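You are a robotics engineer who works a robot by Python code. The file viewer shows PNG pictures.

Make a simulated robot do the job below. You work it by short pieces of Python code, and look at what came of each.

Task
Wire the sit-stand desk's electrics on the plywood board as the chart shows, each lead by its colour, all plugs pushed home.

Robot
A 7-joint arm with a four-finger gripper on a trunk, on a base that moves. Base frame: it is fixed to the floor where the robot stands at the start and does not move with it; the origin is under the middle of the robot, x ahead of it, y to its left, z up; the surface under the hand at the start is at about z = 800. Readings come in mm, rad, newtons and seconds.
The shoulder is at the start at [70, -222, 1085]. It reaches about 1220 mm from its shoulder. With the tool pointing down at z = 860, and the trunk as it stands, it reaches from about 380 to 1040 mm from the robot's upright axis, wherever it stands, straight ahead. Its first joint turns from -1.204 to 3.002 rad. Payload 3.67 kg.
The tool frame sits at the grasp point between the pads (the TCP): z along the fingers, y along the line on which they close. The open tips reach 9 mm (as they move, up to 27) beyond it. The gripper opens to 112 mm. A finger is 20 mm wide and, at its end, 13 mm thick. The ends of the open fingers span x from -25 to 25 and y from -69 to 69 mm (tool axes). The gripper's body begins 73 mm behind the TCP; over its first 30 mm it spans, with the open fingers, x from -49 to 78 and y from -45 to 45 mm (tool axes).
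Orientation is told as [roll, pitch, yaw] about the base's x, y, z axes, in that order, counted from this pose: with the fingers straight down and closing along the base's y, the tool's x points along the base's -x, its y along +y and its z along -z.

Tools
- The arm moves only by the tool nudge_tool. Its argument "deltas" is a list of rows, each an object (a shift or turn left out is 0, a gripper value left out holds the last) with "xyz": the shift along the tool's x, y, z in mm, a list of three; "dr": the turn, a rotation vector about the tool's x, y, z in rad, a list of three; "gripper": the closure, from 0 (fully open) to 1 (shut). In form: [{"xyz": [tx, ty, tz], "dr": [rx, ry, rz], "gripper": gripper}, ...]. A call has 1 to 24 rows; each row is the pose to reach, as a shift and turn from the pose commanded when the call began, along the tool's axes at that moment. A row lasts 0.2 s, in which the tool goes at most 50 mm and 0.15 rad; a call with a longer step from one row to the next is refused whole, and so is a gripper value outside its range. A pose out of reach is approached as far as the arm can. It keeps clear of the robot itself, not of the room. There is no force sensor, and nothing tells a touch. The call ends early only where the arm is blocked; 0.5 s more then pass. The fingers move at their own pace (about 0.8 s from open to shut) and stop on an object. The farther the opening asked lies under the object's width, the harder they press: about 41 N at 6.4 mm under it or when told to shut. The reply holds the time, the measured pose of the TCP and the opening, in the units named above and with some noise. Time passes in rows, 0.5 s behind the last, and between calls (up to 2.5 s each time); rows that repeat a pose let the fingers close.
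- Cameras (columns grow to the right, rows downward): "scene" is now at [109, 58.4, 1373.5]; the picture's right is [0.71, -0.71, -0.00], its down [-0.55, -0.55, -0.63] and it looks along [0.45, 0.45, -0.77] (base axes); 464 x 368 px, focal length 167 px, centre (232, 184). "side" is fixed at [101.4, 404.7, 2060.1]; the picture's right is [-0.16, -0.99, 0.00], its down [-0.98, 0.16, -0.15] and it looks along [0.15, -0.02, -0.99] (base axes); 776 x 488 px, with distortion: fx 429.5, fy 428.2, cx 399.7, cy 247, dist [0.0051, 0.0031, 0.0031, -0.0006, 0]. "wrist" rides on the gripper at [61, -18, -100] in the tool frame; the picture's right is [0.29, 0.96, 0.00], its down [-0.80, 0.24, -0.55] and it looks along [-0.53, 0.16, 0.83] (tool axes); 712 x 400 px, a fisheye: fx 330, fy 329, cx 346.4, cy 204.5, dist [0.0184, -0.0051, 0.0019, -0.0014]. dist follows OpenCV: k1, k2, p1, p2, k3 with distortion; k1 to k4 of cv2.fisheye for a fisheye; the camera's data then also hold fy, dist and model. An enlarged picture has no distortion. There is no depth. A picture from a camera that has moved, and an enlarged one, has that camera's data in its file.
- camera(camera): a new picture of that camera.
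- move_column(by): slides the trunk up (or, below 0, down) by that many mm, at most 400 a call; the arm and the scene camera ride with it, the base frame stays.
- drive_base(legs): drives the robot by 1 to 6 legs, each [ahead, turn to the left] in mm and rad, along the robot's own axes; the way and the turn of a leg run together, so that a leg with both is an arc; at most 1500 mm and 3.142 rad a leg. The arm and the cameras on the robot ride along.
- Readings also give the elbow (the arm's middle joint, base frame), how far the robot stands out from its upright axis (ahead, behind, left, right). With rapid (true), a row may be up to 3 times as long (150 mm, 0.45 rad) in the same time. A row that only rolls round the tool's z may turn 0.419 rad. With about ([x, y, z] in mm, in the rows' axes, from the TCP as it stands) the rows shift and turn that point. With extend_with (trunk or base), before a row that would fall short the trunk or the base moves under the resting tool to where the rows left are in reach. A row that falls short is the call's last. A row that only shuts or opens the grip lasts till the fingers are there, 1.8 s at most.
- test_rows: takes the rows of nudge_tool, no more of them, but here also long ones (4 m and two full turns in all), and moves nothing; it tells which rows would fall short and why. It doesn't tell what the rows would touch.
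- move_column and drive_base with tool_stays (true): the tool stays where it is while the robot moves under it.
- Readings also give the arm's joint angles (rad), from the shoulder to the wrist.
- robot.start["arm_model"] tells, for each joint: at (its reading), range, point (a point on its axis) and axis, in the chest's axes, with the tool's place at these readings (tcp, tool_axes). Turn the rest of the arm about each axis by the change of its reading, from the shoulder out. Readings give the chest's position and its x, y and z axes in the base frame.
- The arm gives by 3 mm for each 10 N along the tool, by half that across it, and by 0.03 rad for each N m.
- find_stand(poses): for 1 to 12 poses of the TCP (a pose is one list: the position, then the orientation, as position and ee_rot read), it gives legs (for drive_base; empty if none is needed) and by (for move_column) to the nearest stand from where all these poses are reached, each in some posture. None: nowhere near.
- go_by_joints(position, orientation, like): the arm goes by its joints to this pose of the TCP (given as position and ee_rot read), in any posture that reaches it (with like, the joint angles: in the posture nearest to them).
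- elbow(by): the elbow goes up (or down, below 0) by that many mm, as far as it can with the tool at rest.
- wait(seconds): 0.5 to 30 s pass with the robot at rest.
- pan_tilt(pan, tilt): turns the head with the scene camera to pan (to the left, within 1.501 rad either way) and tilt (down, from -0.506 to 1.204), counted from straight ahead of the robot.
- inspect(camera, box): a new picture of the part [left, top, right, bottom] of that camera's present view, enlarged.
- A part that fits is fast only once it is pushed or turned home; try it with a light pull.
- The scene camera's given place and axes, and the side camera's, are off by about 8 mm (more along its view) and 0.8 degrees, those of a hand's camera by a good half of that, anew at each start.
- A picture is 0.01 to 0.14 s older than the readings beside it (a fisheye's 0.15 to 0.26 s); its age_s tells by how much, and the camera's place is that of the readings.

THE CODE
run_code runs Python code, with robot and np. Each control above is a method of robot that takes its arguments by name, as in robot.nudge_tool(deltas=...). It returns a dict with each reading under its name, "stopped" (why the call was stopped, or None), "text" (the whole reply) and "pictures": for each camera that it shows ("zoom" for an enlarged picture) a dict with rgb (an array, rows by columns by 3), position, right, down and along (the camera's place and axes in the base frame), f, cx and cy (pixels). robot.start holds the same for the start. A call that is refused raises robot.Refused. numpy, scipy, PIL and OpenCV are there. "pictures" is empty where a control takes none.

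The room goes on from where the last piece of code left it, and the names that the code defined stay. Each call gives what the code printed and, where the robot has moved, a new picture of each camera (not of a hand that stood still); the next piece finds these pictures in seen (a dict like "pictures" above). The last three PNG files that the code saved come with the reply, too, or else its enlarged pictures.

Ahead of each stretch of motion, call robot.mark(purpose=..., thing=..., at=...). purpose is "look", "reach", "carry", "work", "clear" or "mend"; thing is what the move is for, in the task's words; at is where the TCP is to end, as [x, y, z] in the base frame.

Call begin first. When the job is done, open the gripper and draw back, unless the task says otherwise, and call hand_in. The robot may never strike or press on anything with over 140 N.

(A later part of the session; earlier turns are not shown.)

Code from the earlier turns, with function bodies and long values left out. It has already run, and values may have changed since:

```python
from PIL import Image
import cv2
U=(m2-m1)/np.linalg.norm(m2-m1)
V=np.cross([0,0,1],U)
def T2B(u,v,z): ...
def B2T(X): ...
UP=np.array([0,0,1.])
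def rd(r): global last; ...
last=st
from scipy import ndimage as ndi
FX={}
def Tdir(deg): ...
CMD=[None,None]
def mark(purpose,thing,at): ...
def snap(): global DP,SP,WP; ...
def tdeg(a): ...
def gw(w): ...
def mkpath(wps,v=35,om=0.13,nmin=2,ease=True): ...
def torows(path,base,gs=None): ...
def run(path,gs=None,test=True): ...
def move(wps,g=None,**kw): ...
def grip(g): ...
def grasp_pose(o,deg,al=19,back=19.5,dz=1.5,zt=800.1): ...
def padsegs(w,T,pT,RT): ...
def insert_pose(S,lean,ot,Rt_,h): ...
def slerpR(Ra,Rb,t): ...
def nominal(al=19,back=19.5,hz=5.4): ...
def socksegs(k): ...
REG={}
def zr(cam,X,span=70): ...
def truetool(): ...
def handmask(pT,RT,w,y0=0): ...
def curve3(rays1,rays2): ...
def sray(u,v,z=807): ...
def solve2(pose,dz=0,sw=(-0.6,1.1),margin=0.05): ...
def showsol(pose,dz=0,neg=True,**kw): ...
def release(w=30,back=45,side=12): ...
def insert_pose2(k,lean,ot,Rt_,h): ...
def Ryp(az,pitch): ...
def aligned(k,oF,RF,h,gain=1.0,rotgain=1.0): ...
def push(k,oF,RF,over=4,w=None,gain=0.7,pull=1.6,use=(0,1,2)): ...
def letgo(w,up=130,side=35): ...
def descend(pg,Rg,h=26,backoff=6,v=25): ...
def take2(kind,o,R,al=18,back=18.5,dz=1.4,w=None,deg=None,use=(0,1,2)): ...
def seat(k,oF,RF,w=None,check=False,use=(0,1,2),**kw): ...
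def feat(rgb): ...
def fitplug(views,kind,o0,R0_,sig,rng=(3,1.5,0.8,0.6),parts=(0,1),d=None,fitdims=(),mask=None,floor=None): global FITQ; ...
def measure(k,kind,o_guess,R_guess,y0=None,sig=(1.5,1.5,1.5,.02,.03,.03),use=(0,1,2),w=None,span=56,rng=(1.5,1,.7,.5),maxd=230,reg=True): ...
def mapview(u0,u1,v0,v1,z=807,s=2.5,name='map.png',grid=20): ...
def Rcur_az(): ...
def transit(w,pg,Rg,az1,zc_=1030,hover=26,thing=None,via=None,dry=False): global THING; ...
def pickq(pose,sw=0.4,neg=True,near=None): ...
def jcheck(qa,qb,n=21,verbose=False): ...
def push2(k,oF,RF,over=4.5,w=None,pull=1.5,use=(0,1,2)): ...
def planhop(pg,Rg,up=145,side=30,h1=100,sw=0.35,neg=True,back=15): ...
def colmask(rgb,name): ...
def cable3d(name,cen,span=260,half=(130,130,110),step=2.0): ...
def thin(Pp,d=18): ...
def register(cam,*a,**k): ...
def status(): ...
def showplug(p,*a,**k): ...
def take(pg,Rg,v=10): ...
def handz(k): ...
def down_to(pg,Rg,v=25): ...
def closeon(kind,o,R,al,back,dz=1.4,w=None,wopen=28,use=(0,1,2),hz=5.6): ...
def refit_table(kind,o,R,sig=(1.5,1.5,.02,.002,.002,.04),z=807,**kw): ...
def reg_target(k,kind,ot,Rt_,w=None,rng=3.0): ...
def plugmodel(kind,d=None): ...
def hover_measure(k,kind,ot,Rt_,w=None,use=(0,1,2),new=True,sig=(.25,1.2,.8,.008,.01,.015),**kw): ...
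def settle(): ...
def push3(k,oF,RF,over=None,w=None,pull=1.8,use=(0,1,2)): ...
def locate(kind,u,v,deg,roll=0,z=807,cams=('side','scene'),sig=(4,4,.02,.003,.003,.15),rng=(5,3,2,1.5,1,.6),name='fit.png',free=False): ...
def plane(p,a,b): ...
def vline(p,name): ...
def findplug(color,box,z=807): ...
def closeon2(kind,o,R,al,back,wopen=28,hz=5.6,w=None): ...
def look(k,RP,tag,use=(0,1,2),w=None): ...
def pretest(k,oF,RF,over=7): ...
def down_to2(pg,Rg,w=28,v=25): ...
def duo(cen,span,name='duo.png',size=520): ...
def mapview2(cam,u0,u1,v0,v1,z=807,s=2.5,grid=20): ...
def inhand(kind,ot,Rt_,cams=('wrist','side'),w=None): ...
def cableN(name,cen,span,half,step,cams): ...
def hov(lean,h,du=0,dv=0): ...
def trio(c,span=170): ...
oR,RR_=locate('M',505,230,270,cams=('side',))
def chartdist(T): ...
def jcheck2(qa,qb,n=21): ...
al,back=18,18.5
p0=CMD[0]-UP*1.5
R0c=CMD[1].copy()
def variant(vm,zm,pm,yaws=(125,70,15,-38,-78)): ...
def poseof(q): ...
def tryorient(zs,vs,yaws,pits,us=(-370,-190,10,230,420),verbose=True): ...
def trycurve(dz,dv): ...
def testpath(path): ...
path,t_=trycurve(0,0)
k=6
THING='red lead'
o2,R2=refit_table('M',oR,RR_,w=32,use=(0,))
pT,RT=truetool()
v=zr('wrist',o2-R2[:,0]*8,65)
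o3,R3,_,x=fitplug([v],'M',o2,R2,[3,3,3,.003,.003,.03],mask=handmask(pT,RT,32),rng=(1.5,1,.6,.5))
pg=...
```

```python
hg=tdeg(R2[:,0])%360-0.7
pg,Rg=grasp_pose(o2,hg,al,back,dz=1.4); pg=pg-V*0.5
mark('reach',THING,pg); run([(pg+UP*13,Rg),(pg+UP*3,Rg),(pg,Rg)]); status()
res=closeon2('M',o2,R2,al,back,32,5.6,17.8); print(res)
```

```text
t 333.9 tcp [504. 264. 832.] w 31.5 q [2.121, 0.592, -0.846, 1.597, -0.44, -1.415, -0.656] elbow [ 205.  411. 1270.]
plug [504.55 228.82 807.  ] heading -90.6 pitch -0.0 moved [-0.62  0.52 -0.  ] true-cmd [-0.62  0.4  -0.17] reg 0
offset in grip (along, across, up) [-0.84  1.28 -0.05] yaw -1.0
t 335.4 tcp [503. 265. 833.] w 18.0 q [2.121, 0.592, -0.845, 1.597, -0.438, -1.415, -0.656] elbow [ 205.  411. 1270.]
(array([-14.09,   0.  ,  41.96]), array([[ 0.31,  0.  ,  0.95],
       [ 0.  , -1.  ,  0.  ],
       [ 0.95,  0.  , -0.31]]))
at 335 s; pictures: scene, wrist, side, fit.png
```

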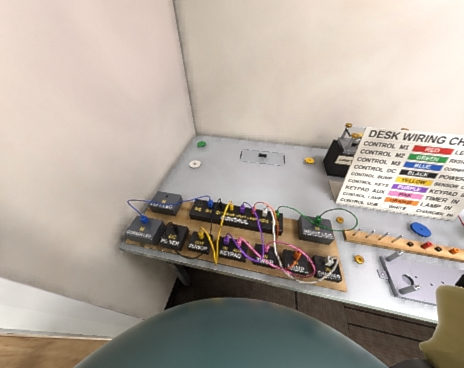

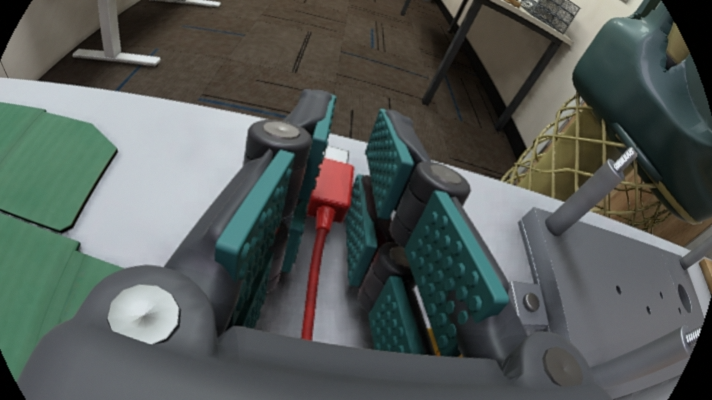

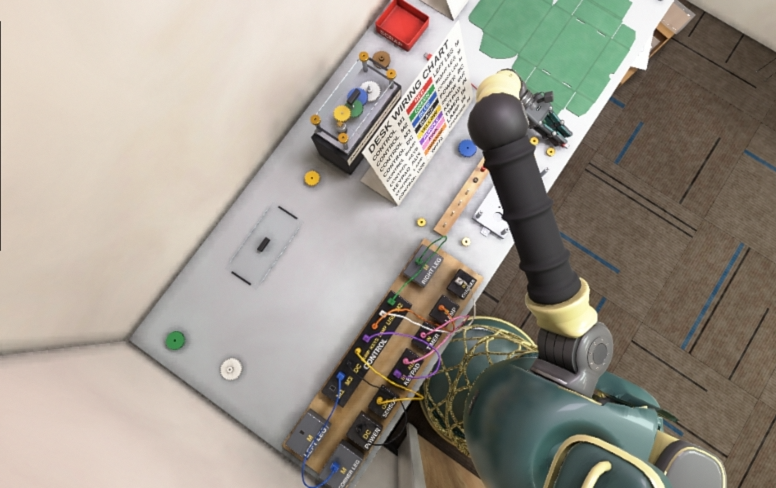

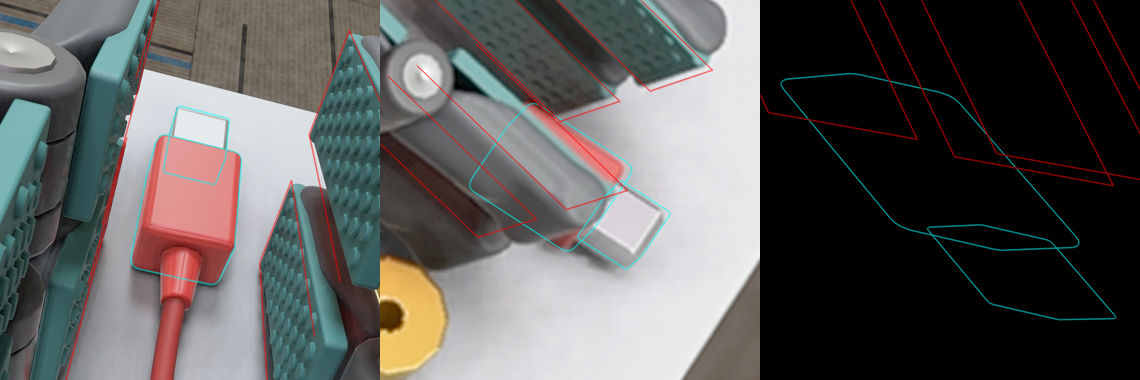

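```python
ot,Rt_=res; print(nominal(18,18.5,5.6)[0],ot)
ph,Rh=insert_pose2('LL',0,ot,Rt_,11.5+5.5); print(B2T(ph))
p0=CMD[0]
W1=[(p0+UP*52+V*3+U*2,Ryp(-91,20)),(T2B(540,315,1050),Ryp(-72,22)),(T2B(592,385,1220),Ryp(-36,20)),(T2B(606,445,1385),Ryp(0,15))]
W2=[(T2B(330,462,1395),Ryp(8,15)),(T2B(40,490,1390),Ryp(20,15)),(T2B(-140,640,1345),Ryp(36,16))]
W3=[(T2B(-205,700,1270),Ryp(38,20)),(T2B(-350,600,1150),Ryp(32,48)),(T2B(-500,475,1040),Ryp(15,86)),(ph+UP*62+V*10,Ryp(2,106)),(ph,Rh)]
full=mkpath(W1+W2+W3,v=34,om=0.12); print(len(full),testpath(full+[(ph-UP*25,Rh)]))
for c_ in('side','scene'): register(c_,T2B(-50,380,860),maxd=420)
G=cable3d('green',T2B(20,400,900),330,(130,90,95)); print(thin(G,30))
```

```text
[-13.96   0.    42.36] [-14.09   0.    41.96]
[-582.57  392.18  909.8 ]
67 would fall short: row 10, 11, 12, 13, 14, 15, 16, 17, 18, 19, 20, 21, 22, 23 (row 10: the arm would meet the robot's body; short by 87.0 mm and 0.052 rad; another posture of the arm reaches the last pose; with extend_with the robot looks for a place from which the rows are in reach)
[[-98. 380. 887.]
 [-67. 384. 883.]
 [-66. 381. 903.]
 [-56. 396. 875.]
 [-53. 391. 850.]
 [-47. 379. 953.]
 [-39. 398. 833.]
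 [-34. 393. 938.]
 [-26. 370. 969.]
 [-23. 373. 860.]
 [-11. 390. 946.]
 [ -9. 396. 827.]
 [  1. 370. 957.]
 [  7. 370. 865.]
 [ 19. 376. 938.]
 [ 17. 390. 832.]
 [ 33. 374. 876.]
 [ 27. 384. 847.]
 [ 32. 370. 915.]]
at 335 s; pictures: scene, wrist, side, 3576_zoom.png, 3577_zoom.png, 3578_zoom.png
```

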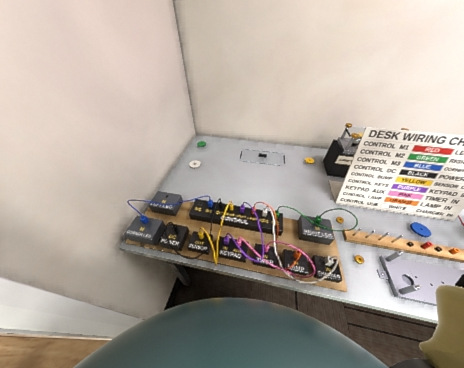

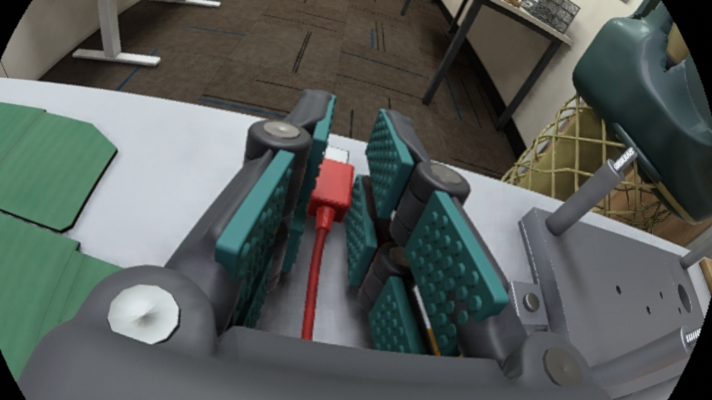

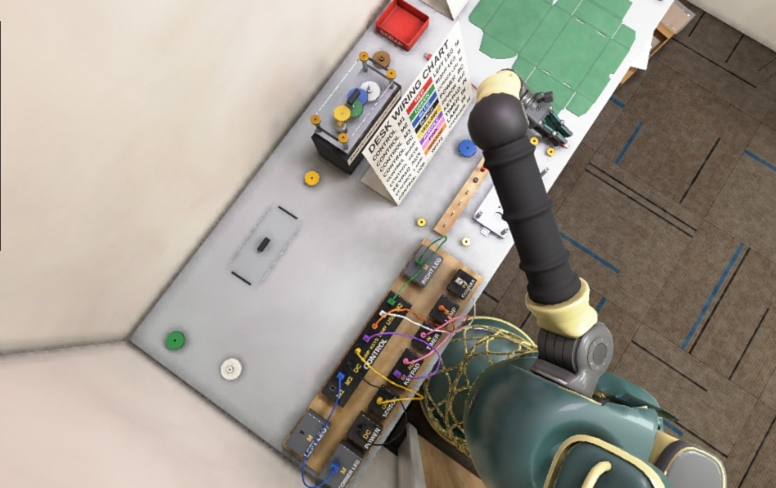

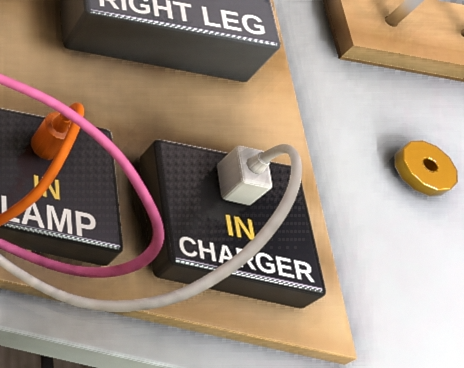

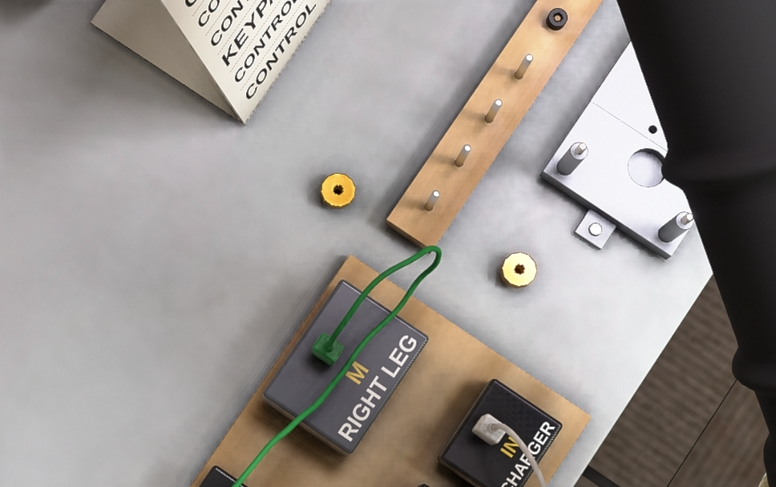

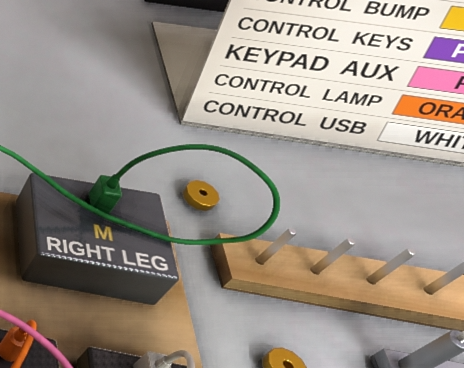

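```python
def hangpose(u,v,zb,hd,pit):
    "TCP pose for the lead's lower end hanging at (u,v,zb)"
    R=Ryp(hd,pit); f=np.clip((pit-18)/90,0,1); L=450-130*f
    face=T2B(u,v,zb+L)+Tdir(hd)*(85+5*f); return face-R@ot,R
res_={}
for name,(h4,h5,h6,h7,pit) in {'a':(-40,-35,-15,20,18),'b':(-60,-55,-30,10,18),'c':(-20,-20,0,30,50),'d':(-50,-40,-15,20,45),'e':(20,45,60,60,18),'f':(20,45,60,50,55),'g':(0,10,25,36,70)}.items():
    W1=[(p0+UP*52+V*3+U*2,Ryp(-91,20)),(T2B(535,310,1040),Ryp(-91+(h4+91)*0.25,20+(pit-20)*0.3)),hangpose(545,420,760,-91+(h4+91)*0.65,20+(pit-20)*0.7),hangpose(545,465,895,h4,pit)]
    W2=[hangpose(280,470,900,h5,pit),hangpose(0,485,900,h6,pit),hangpose(-170,610,860,h7,pit)]
    full=mkpath(W1+W2+W3,v=34,om=0.12); t_=testpath(full+[(ph-UP*25,Rh)]); print(name,len(full),t_[:170])
```

```text
a 65 would fall short: row 11, 12, 13, 14, 15, 16, 17, 18, 19, 20, 21, 22 (row 11: the arm would meet the robot's body; short by 86.0 mm and 0.105 rad; another posture of the 
b 65 would fall short: row 12 (row 12: the arm would meet the robot's body; short by 52.0 mm and 0.175 rad; another posture of the arm reaches the last pose; with extend_with 
c 66 would fall short: row 12, 13, 14, 15, 16, 17, 18, 19, 20, 21, 22, 23 (row 12: joint 2, 7 at its end (1 is at the shoulder); short by 96.0 mm and 0.14 rad; another posture
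d 65 would fall short: row 11, 12, 13, 14, 15, 16, 17, 18, 19, 20, 21, 22 (row 11: joint 2, 3 at its end (1 is at the shoulder); short by 41.0 mm and 0.07 rad; another posture
e 67 would fall short: row 10, 11, 12, 13, 14, 15, 16, 17, 18, 19, 20, 21, 22, 23 (row 10: the arm would meet the robot's body; short by 70.0 mm and 0.087 rad; another posture
f 69 would fall short: row 10, 11, 12, 13, 14, 15, 16, 17, 18, 19, 20, 21, 22, 23, 24 (row 10: joint 1, 7 at its end (1 is at the shoulder); short by 78.0 mm and 0.105 rad; an
g 69 would fall short: row 12, 13, 14, 15, 16, 17, 18, 19, 20, 21, 22, 23, 24 (row 12: the arm would meet the robot's body; short by 73.0 mm and 0.07 rad; another posture of t
at 335 s; pictures: scene, wrist, side
```

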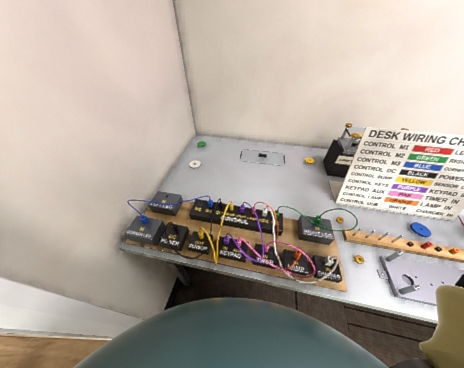

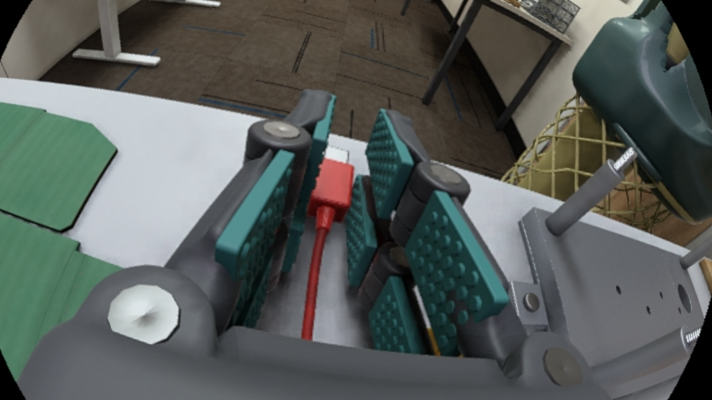

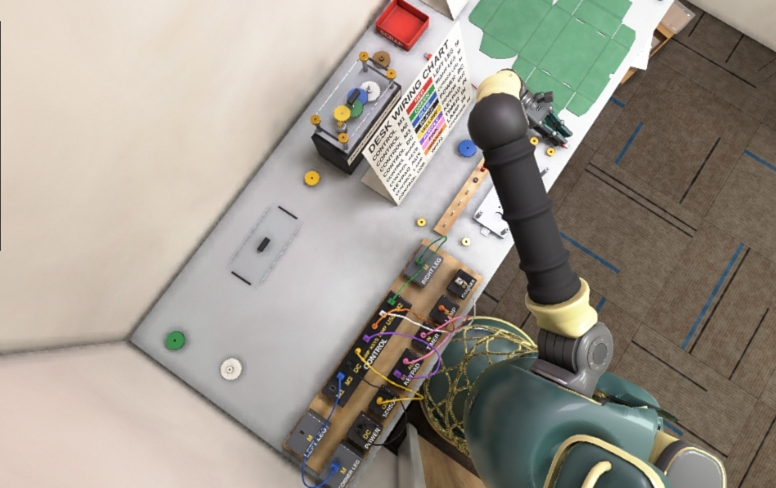

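```python
DZ=300
def low(w): return (w[0]-UP*DZ,w[1])
for name,(h4,h5,h6,h7,pit) in {'a':(-40,-35,-15,20,18),'b':(-60,-55,-30,10,18),'c':(-20,-10,10,30,18),'d':(-50,-40,-15,20,45),'g':(-60,-40,-10,30,30)}.items():
    W1=[(p0+UP*52+V*3+U*2,Ryp(-91,20)),low(hangpose(545,465,895,h4,pit))]
    W2=[low(hangpose(280,470,900,h5,pit)),low(hangpose(0,485,900,h6,pit)),low(hangpose(-170,610,860,h7,pit))]
    full=mkpath(W1+W2+[low(w) for w in W3],v=34,om=0.12); t_=testpath(full+[(ph-UP*(25+DZ),Rh)]); print(name,len(full),B2T(W1[1][0]),t_[:170])
```

```text
a 58 [ 582.88  433.22 1071.37] every row is in reach
b 57 [ 569.72  422.18 1071.37] every row is in reach
c 60 [ 591.46  448.09 1071.37] every row is in reach
d 58 [ 587.93  413.84 1045.63] every row is in reach
g 57 [ 573.18  416.18 1060.85] every row is in reach
at 335 s; pictures: scene, wrist, side
```

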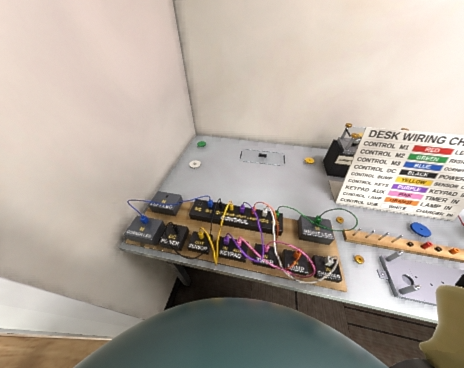

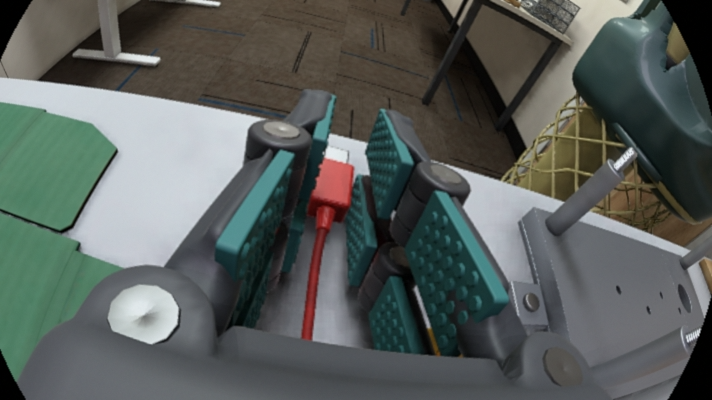

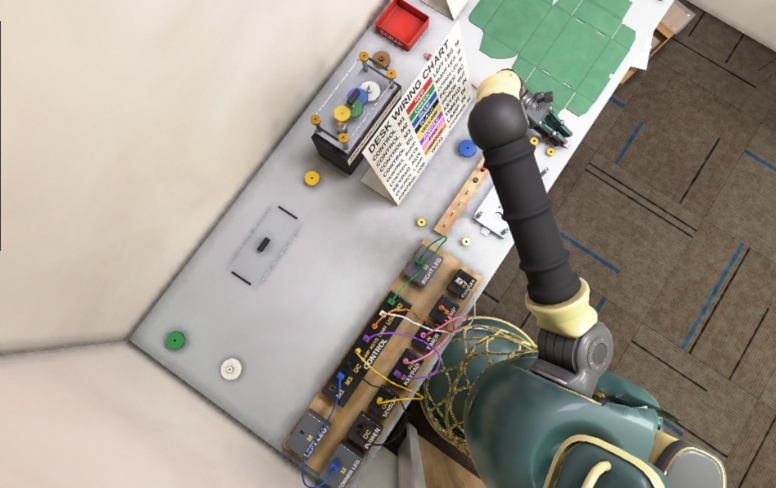

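```python
h4,h5,h6,h7,pit=(-40,-30,-5,30,18)
W4=hangpose(545,465,895,h4,pit)
mark('carry',THING,W4[0])
z0=last['position'][2]; r=rd(robot.move_column(by=300)); print(r['stopped'],last['position'][2]-z0); CMD[0]=CMD[0]+UP*300; status()
path=mkpath([(T2B(548,330,1225),Ryp(-72,18)),W4],v=26,om=0.1); t_=testpath(path); print(len(path),t_); assert t_.startswith('every')
run(path); settle(); snap(); status()
p=zr('side',T2B(520,470,1000),700); Image.fromarray(p['rgb']).save('ov.png')
```

```text
None 298.20000000000005
t 339.6 tcp [ 504.  264. 1134.] w 18.0 q [2.126, 0.599, -0.84, 1.595, -0.449, -1.417, -0.648] elbow [ 205.  407. 1569.]
14 every row is in reach
t 343.5 tcp [ 582.  435. 1371.] w 18.0 q [2.37, 0.283, -0.949, 1.63, -0.962, -1.052, -0.983] elbow [  69.  373. 1709.]
at 344 s; pictures: scene, wrist, side, ov.png
```

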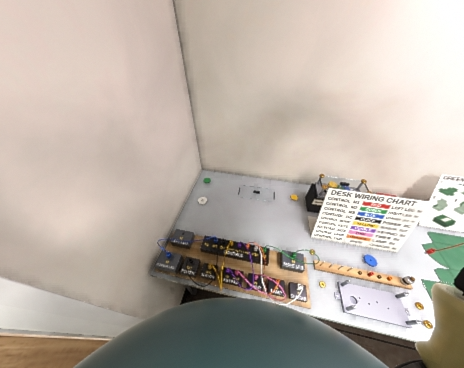

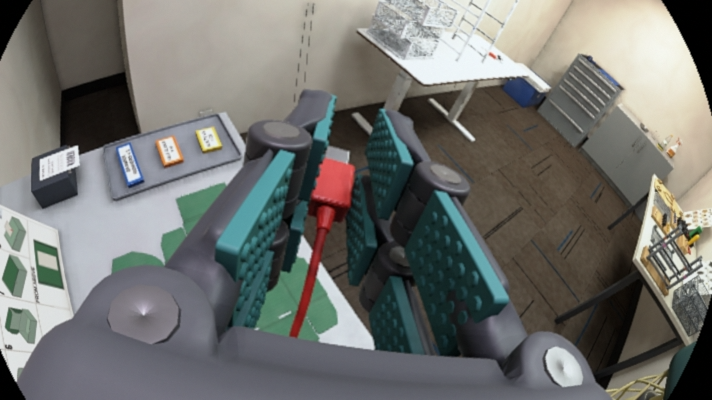

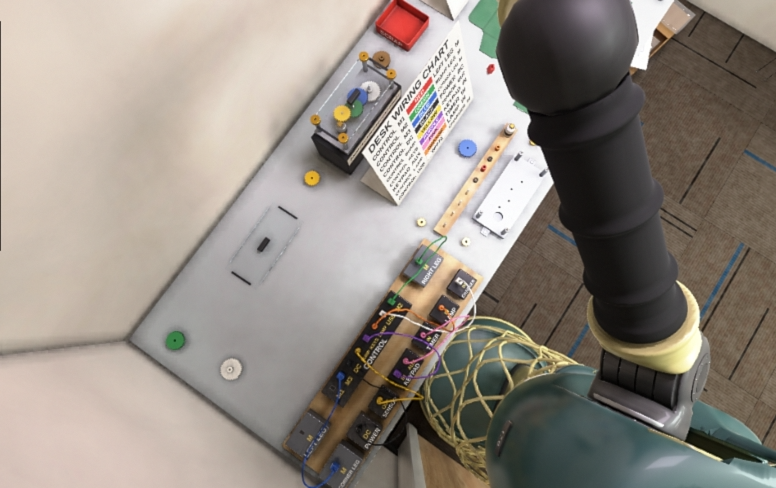

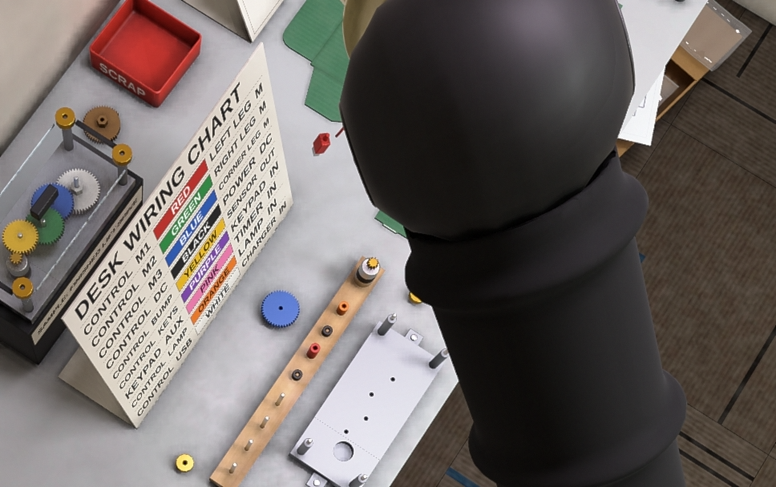

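```python
for c_ in('side','scene'): register(c_,T2B(-100,350,860),maxd=500)
G=cable3d('red',T2B(545,490,930),300,(90,110,110),2.0); print(thin(G,22))
duo(T2B(545,490,920),300)
```

```text
[[464. 501. 972.]
 [472. 507. 956.]
 [484. 512. 940.]
 [483. 508. 968.]
 [495. 517. 923.]
 [498. 518. 953.]
 [502. 521. 933.]
 [506. 522. 910.]]
at 348 s; pictures: duo.png
```

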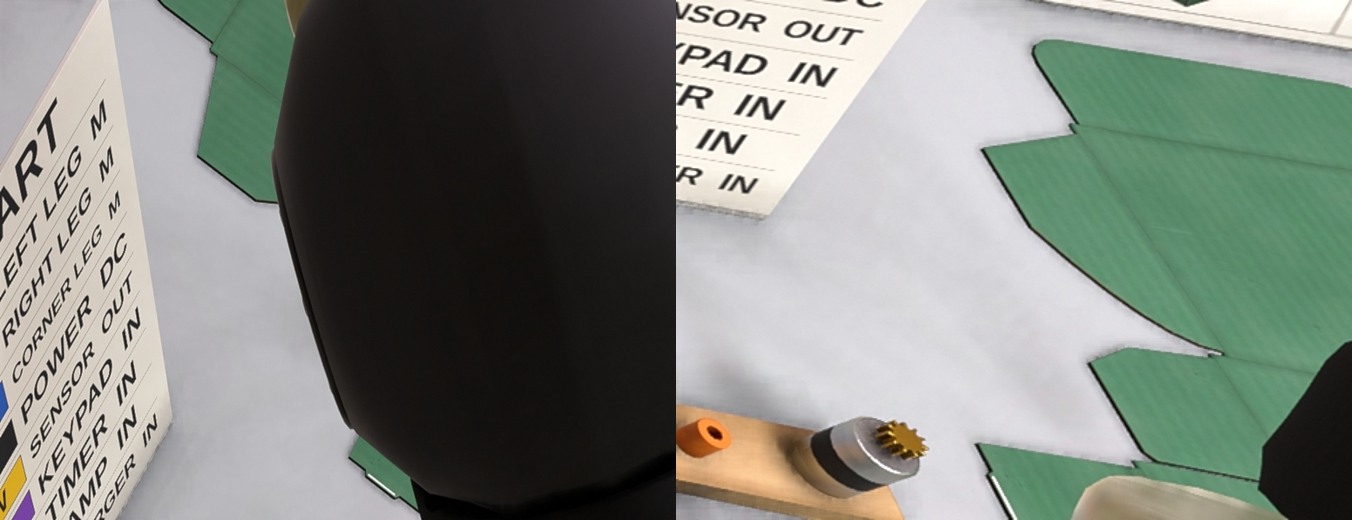

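```python
ims=[]
for i in range(6):
    r=robot.inspect(camera='scene',box=[364,180,464,310]); p=r['pictures']['zoom']; ims.append(cv2.resize(p['rgb'],(240,312))); print(r.get('time_s'),r['text'][:80])
Image.fromarray(np.hstack(ims)).save('ov.png')
```

```text
None 2.83 times; it has an f, cx and cy of its own
None 2.83 times; it has an f, cx and cy of its own
None 2.83 times; it has an f, cx and cy of its own
None 2.83 times; it has an f, cx and cy of its own
None 2.83 times; it has an f, cx and cy of its own
None 2.83 times; it has an f, cx and cy of its own
at 351 s; pictures: ov.png
```

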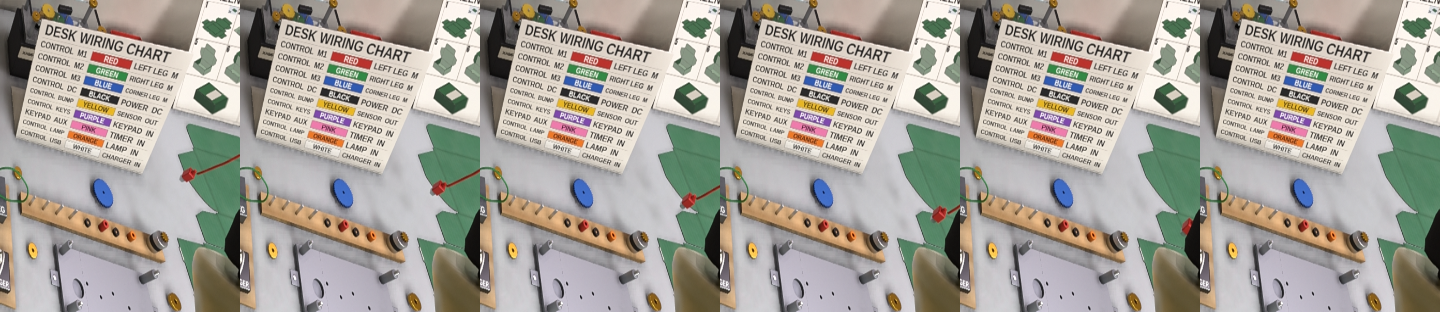

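```python
import time
def track(n,zp=925,box=None):
    out=[]
    for i in range(n):
        r=robot.camera(camera='scene'); p=r['pictures']['scene']; im=p['rgb'].astype(int)
        m=(im[...,0]>im[...,1]*1.7+15)&(im[...,0]>im[...,2]*1.6+15)
        x0,y0,x1,y1=box; mm=np.zeros_like(m); mm[y0:y1,x0:x1]=m[y0:y1,x0:x1]
        d=ndi.uniform_filter(mm.astype(float),3); 
        if d.max()<0.5: out.append((r.get('time_s',np.nan),np.nan,np.nan)); continue
        yy,xx=np.nonzero(d>=d.max()-0.12); k=xx<xx.min()+6; x,y=xx[k].mean(),yy[k].mean()
        ray=np.array(p['right'])*(x-p['cx'])/p['f']+np.array(p['down'])*(y-p['cy'])/p['f']+np.array(p['along']); o=np.array(p['position'])
        X=B2T(o+ray*(zp-o[2])/ray[2]); out.append((r.get('time_s',np.nan),X[0],X[1]))
    return np.array(out,dtype=float),r
T_,r=track(45,box=(418,225,464,300)); print(r['text'][:300]); print(T_.round(1))
```

```text
taken
[[  nan 509.3 485.7]
 [  nan 510.8 482.8]
 [  nan 526.  471.6]
 [  nan 544.9 453.9]
 [  nan 559.4 430.6]
 [  nan 574.7 417.6]
 [  nan   nan   nan]
 [  nan   nan   nan]
 [  nan   nan   nan]
 [  nan 565.6 401.4]
 [  nan 554.4 412.7]
 [  nan 540.2 426.3]
 [  nan 520.2 445.2]
 [  nan 512.5 461.1]
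 [  nan 508.4 473. ]
 [  nan 508.5 480.9]
 [  nan 514.4 477.6]
 [  nan 526.3 471.2]
 [  nan 540.7 453.1]
 [  nan 561.1 434.9]
 [  nan 572.4 421.4]
 [  nan   nan   nan]
 [  nan   nan   nan]
 [  nan   nan   nan]
 [  nan 559.9 410.3]
 [  nan 543.9 419.9]
 [  nan 527.5 438.5]
 [  nan 517.1 453. ]
 [  nan 507.9 463.9]
 [  nan 508.8 476.5]
 [  nan 508.5 473.5]
 [  nan 520.5 466.5]
 [  nan 538.1 452.7]
 [  nan 551.1 439.5]
 [  nan 564.9 427.7]
 [  nan 579.  417.7]
 [  nan   nan   nan]
 [  nan   nan   nan]
 [  nan 570.2 405.4]
 [  nan 556.8 414.7]
 [  nan 544.7 426.3]
 [  nan 524.8 440.8]
 [  nan 511.2 456. ]
 [  nan 507.  465.9]
 [  nan 506.6 470.2]]
at 359 s; pictures: none, as the robot has not moved
```

```python
ot2,Rt2=nominal(18,18.5,5.6)
for dz in(0,-300):
    print('=== dz',dz)
    ph2,Rh2=insert_pose2('M1',180,ot2,Rt2,-7); print('M1'); showsol((ph2,Rh2),dz,neg=None,sw=(0.1,1.3),margin=0.02)
    pg2,Rg2=grasp_pose(T2B(-320,625,807),28,18,18.5); print('grasp'); showsol((pg2,Rg2),dz,neg=None,sw=(-0.1,1.0),margin=0.02)
```

```text
=== dz 0
M1
    0.52 [ 1.89 -0.35  0.62  1.69  2.08  0.83  0.16] [-315.  419. 1496.]
    0.7 [ 1.81 -0.25  0.71  1.69 -1.22 -0.96 -2.91] [-274.  451. 1464.]
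    0.7 [ 1.81 -0.25  0.71  1.69  1.92  0.96  0.23] [-274.  451. 1464.]
    0.87 [ 1.72 -0.16  0.82  1.69 -1.35 -1.09 -2.87] [-234.  475. 1424.]
    0.87 [ 1.72 -0.16  0.82  1.69  1.79  1.09  0.27] [-234.  475. 1424.]
    1.05 [ 1.63 -0.08  0.93  1.69 -1.47 -1.22 -2.85] [-198.  491. 1378.]
    1.05 [ 1.63 -0.08  0.93  1.69  1.67  1.22  0.3 ] [-198.  491. 1378.]
    1.22 [ 1.52 -0.01  1.04  1.69 -1.59 -1.36 -2.84] [-165.  498. 1328.]
    1.22 [ 1.52 -0.01  1.04  1.69  1.55  1.36  0.3 ] [-165.  498. 1328.]
grasp
    0.52 [ 1.52 -0.31  0.42  1.24 -1.63 -1.68 -0.29] [-294.  445. 1312.]
    0.52 [ 1.52 -0.31  0.42  1.24  1.51  1.68  2.85] [-294.  445. 1312.]
    0.7 [ 1.47 -0.23  0.55  1.24 -1.77 -1.78 -0.3 ] [-258.  461. 1291.]
    0.7 [ 1.47 -0.23  0.55  1.24  1.37  1.78  2.84] [-258.  461. 1291.]
    0.87 [ 1.42 -0.15  0.68  1.24 -1.92 -1.88 -0.33] [-222.  470. 1264.]
    0.87 [ 1.42 -0.15  0.68  1.24  1.22  1.88  2.81] [-222.  470. 1264.]
=== dz -300
M1
    0.17 [ 2.53 -0.33  0.71  1.85 -0.45 -0.94  2.84] [-282.  258. 1450.]
    0.17 [ 2.53 -0.33  0.71  1.85  2.7   0.94 -0.3 ] [-282.  258. 1450.]
    0.35 [ 2.43 -0.24  0.8   1.85  2.51  1.02 -0.15] [-244.  309. 1433.]
    0.52 [ 2.33 -0.15  0.89  1.85  2.35  1.11 -0.03] [-209.  356. 1405.]
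    0.7 [ 2.22 -0.07  0.99  1.85  2.21  1.22  0.08] [-177.  400. 1368.]
    0.87 [ 2.11 -0.    1.1   1.85 -1.05 -1.34 -2.98] [-150.  437. 1321.]
    0.87 [ 2.11 -0.    1.1   1.85  2.09  1.34  0.16] [-150.  437. 1321.]
    1.05 [ 1.98  0.05  1.21  1.85 -1.16 -1.47 -2.92] [-129.  468. 1268.]
    1.05 [1.98 0.05 1.21 1.85 1.98 1.47 0.23] [-129.  468. 1268.]
    1.22 [ 1.85  0.09  1.33  1.85 -1.26 -1.6  -2.86] [-113.  491. 1208.]
    1.22 [1.85 0.09 1.33 1.85 1.88 1.6  0.28] [-113.  491. 1208.]
grasp
    0.35 [ 2.09 -0.28  0.55  1.64 -1.41 -1.67 -0.39] [-274.  404. 1291.]
    0.35 [ 2.09 -0.28  0.55  1.64  1.73  1.67  2.75] [-274.  404. 1291.]
    0.52 [ 2.02 -0.18  0.65  1.64 -1.53 -1.8  -0.38] [-232.  437. 1267.]
    0.52 [ 2.02 -0.18  0.65  1.64  1.62  1.8   2.76] [-232.  437. 1267.]
    0.7 [ 1.94 -0.08  0.77  1.64 -1.64 -1.94 -0.38] [-191.  465. 1233.]
    0.7 [ 1.94 -0.08  0.77  1.64  1.5   1.94  2.76] [-191.  465. 1233.]
at 359 s; pictures: none, as the robot has not moved
```

```python
def hangpose(u,v,zb,hd,pit):
    R=Ryp(hd,pit); f=np.clip((pit-18)/90,0,1); L=450-130*f
    face=T2B(u,v,zb+L)+Tdir(hd)*(72+5*f); return face-R@ot,R
W2=[hangpose(300,470,900,-28,18),hangpose(20,487,900,-5,18),hangpose(-180,590,885,26,18),hangpose(-315,680,830,44,18)]
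W3=[(T2B(-320,680,1235),Ryp(44,26)),(T2B(-405,595,1150),Ryp(38,50)),(T2B(-515,480,1035),Ryp(18,87)),(ph+UP*58+V*14+U*4,Ryp(2,106)),(ph,Rh)]
pa=mkpath(W2,v=42,om=0.1); c_=list(CMD); CMD[0],CMD[1]=pa[-1]; pb=mkpath(W3,v=32,om=0.12); CMD[0],CMD[1]=c_
t_=testpath(pa+pb+[(ph-UP*25,Rh)]); print(len(pa),len(pb),t_); assert t_.startswith('every')
mark('carry',THING,ph)
run(pa); status()
for c_ in('side','scene'): register(c_,T2B(-400,350,860),maxd=500)
duo(T2B(-315,680,860),360)
```

```text
25 22 every row is in reach
t 368.8 tcp [-289.  706. 1308.] w 18.0 q [2.428, -0.195, 0.424, 1.766, -1.576, -1.342, -0.682] elbow [-218.  327. 1731.]
at 370 s; pictures: scene, wrist, side, duo.png
```

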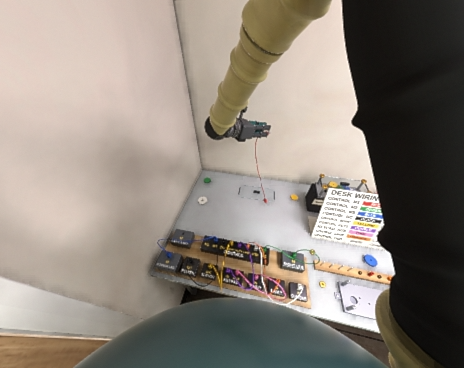

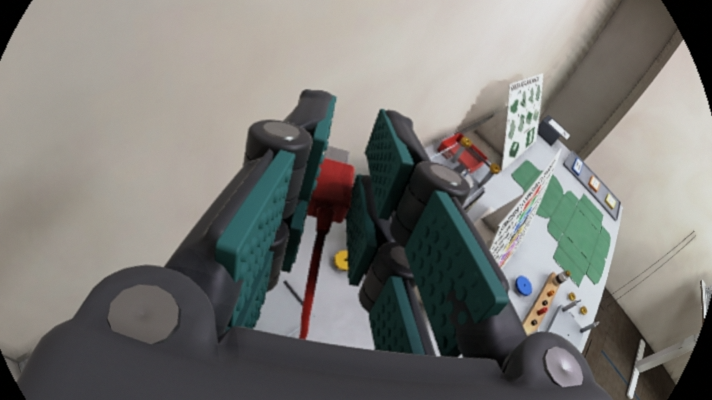

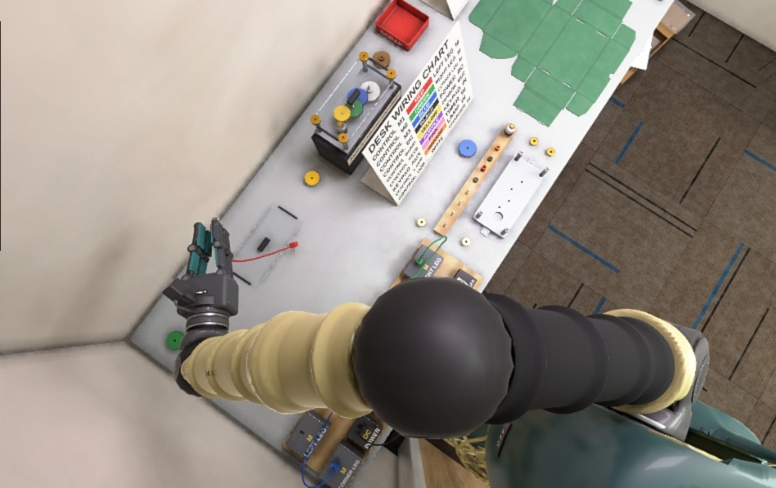

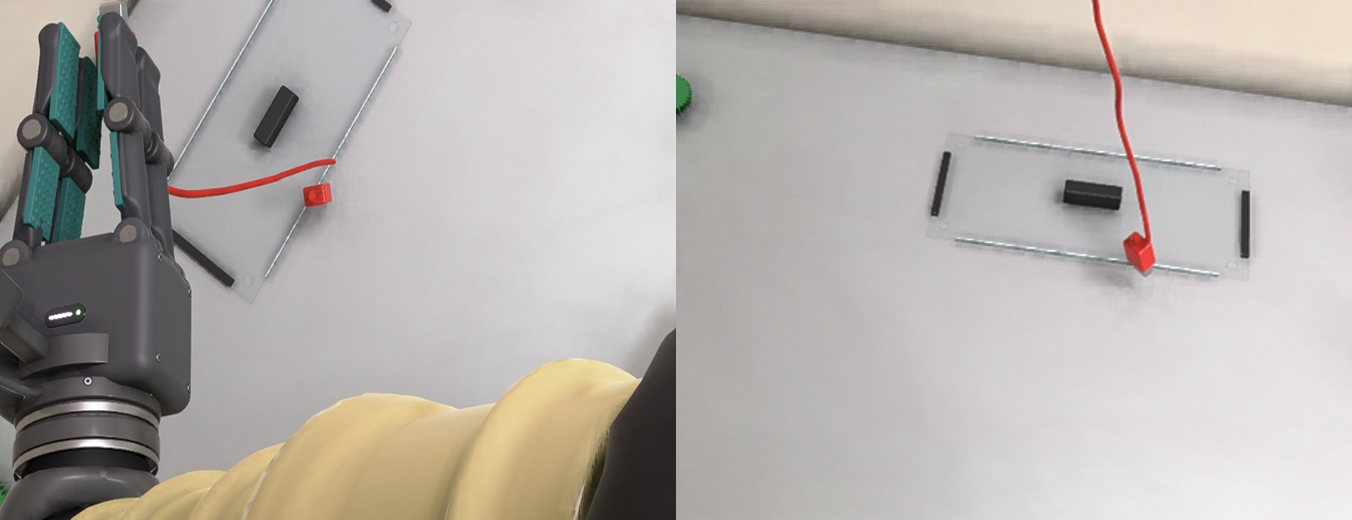

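```python
run(pb); settle(); snap()
oF,RF=hover_measure('LL','M',ot,Rt_)
trio(FX['LL']+UP*20,200)
```

```text
t 378.1 tcp [-582.  393.  910.] w 18.0 q [1.899, -0.171, 0.705, 1.834, -1.696, -0.344, 0.632] elbow [-236.  457. 1506.]
target outline: points 26 offset [ 0.2 -0.3] sockets 0
nominal [ 0.17  0.26 16.91]
face [-0.3   0.14 16.84] tip [-0.33  0.09  5.34] lean deg(u,v) [-0.17 -0.21] yaw 0.2 in tool [-14.51   0.13  42.17] true-cmd [ 0.06  0.21 -0.01]
at 378 s; pictures: scene, wrist, side, fit.png, ov.png
```

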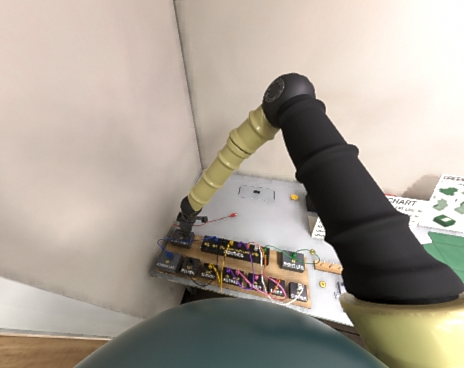

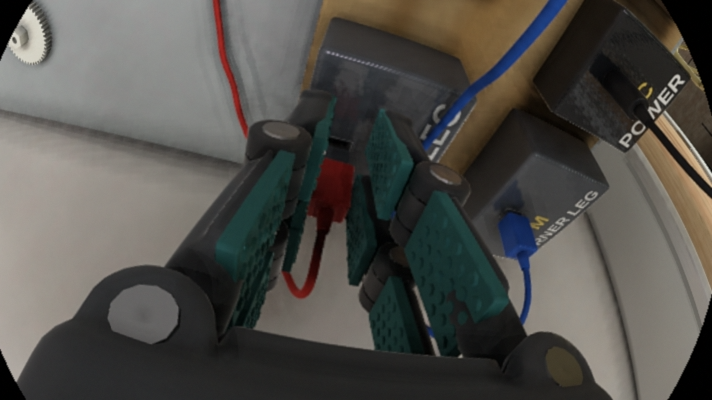

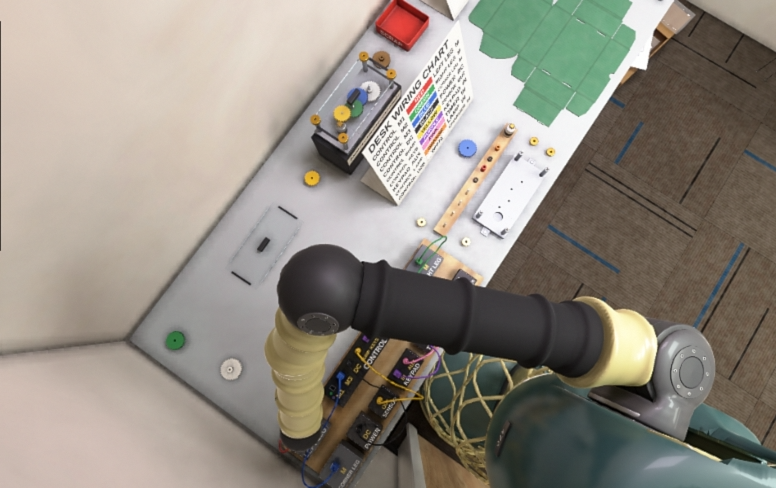

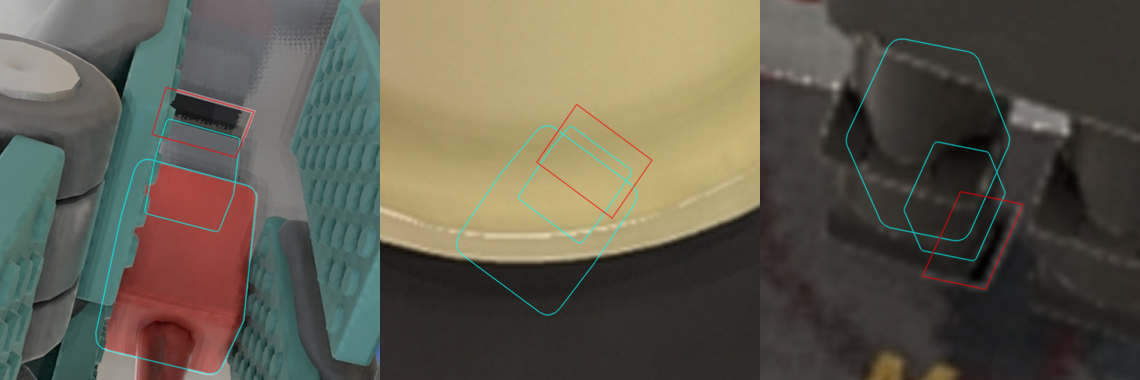

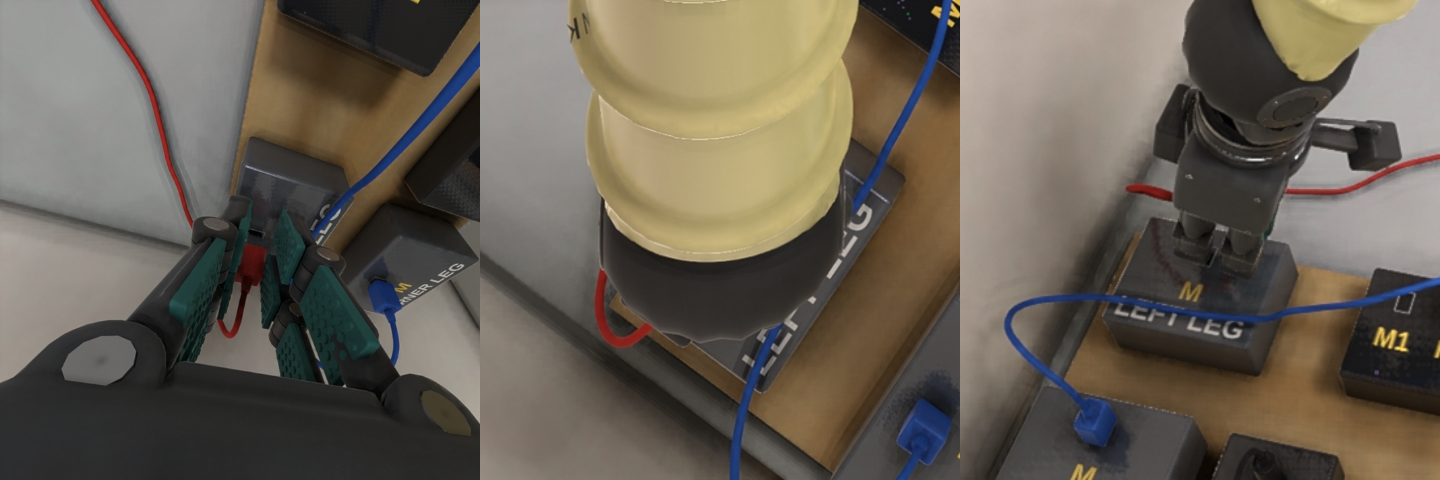

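```python
oF,RF=hover_measure('LL','M',ot,Rt_,use=(0,),sig=(.25,1.2,.5,.006,.006,.012))
p=zr('wrist',FX['LL']+UP*9,48)
a_=showplug(p,'M',oF,RF,span=46,cen=FX['LL']+UP*9,extra=socksegs('LL'),size=700)
b_=cv2.resize(np.clip((p['rgb']/255.)**0.7*255*1.2,0,255).astype(np.uint8),(700,700))
Image.fromarray(np.hstack([a_,b_])).save('ov.png')
```

```text
t 378.1 tcp [-582.  393.  910.] w 18.0 q [1.899, -0.171, 0.705, 1.834, -1.696, -0.344, 0.632] elbow [-236.  457. 1506.]
target outline: points 28 offset [ 0.2  -0.31] sockets 0
nominal [ 0.17  0.27 16.91]
face [-0.24  0.05 16.87] tip [-0.23  0.03  5.37] lean deg(u,v) [ 0.06 -0.1 ] yaw 0.2 in tool [-14.47   0.21  42.12] true-cmd [ 0.06  0.21 -0.02]
at 378 s; pictures: fit.png, ov.png
```

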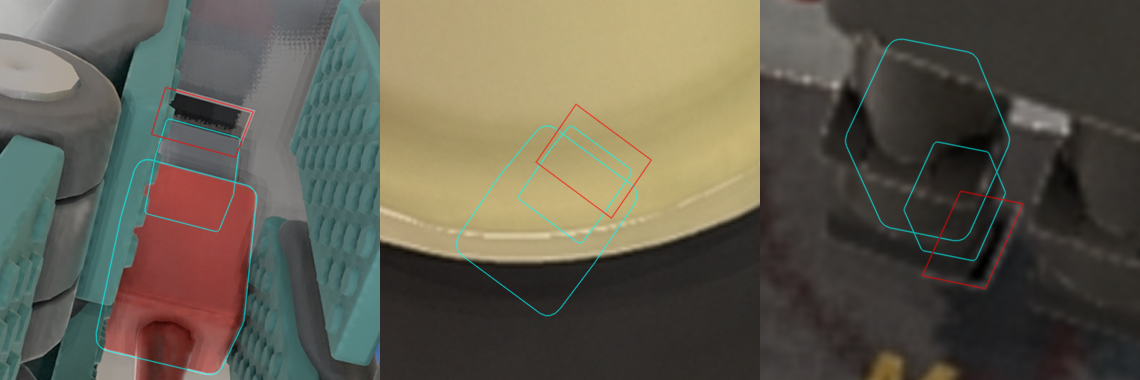

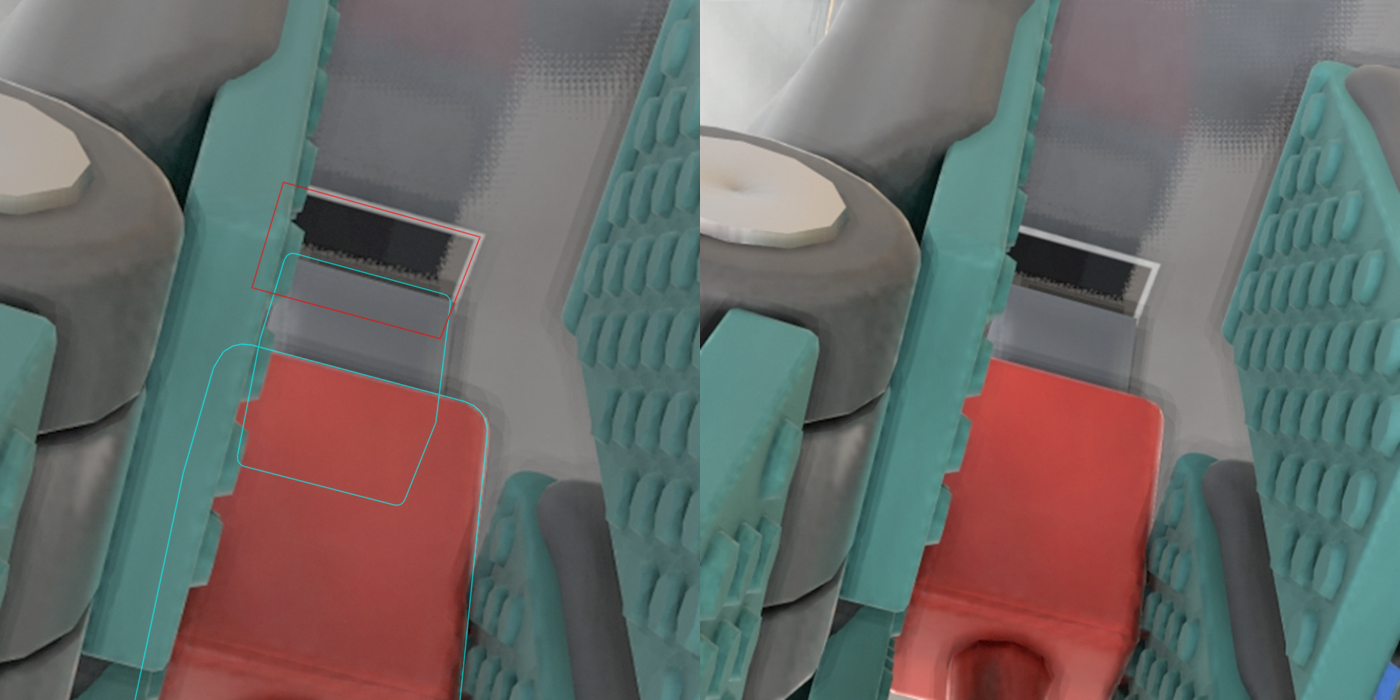

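```python
r_=pretest('LL',oF,RF,8); print(r_); assert r_.startswith('every')
try:
    oS,RS=push3('LL',oF,RF,use=(0,2))
except Exception as e:
    import traceback; traceback.print_exc()
status()
```

```text
every row is in reach
pushed 7: hand held back by 5.3 face by hand -1.5 sockets 0 w 18.0 t 379.7
face [0.  0.  0.2] tip [  0.    -0.01 -11.3 ] lean deg(u,v) [ 0.02 -0.03] yaw 0.2 in tool [-14.91  -0.21  40.47] true-cmd [ 0.33 -0.15  5.24]
pulled: hand held back by -1.8 face by hand -0.3 sockets 0 w 18.0 t 380.4
face [0.  0.  0.2] tip [  0.    -0.01 -11.3 ] lean deg(u,v) [ 0.02 -0.03] yaw 0.2 in tool [-14.79  -0.25  41.7 ] true-cmd [ 0.22 -0.23 -1.77]
t 380.4 tcp [-582.  393.  893.] w 18.0 q [1.874, -0.182, 0.689, 1.819, -1.74, -0.337, 0.667] elbow [-241.  458. 1493.]
at 380 s; pictures: scene, wrist, side, fit.png
```

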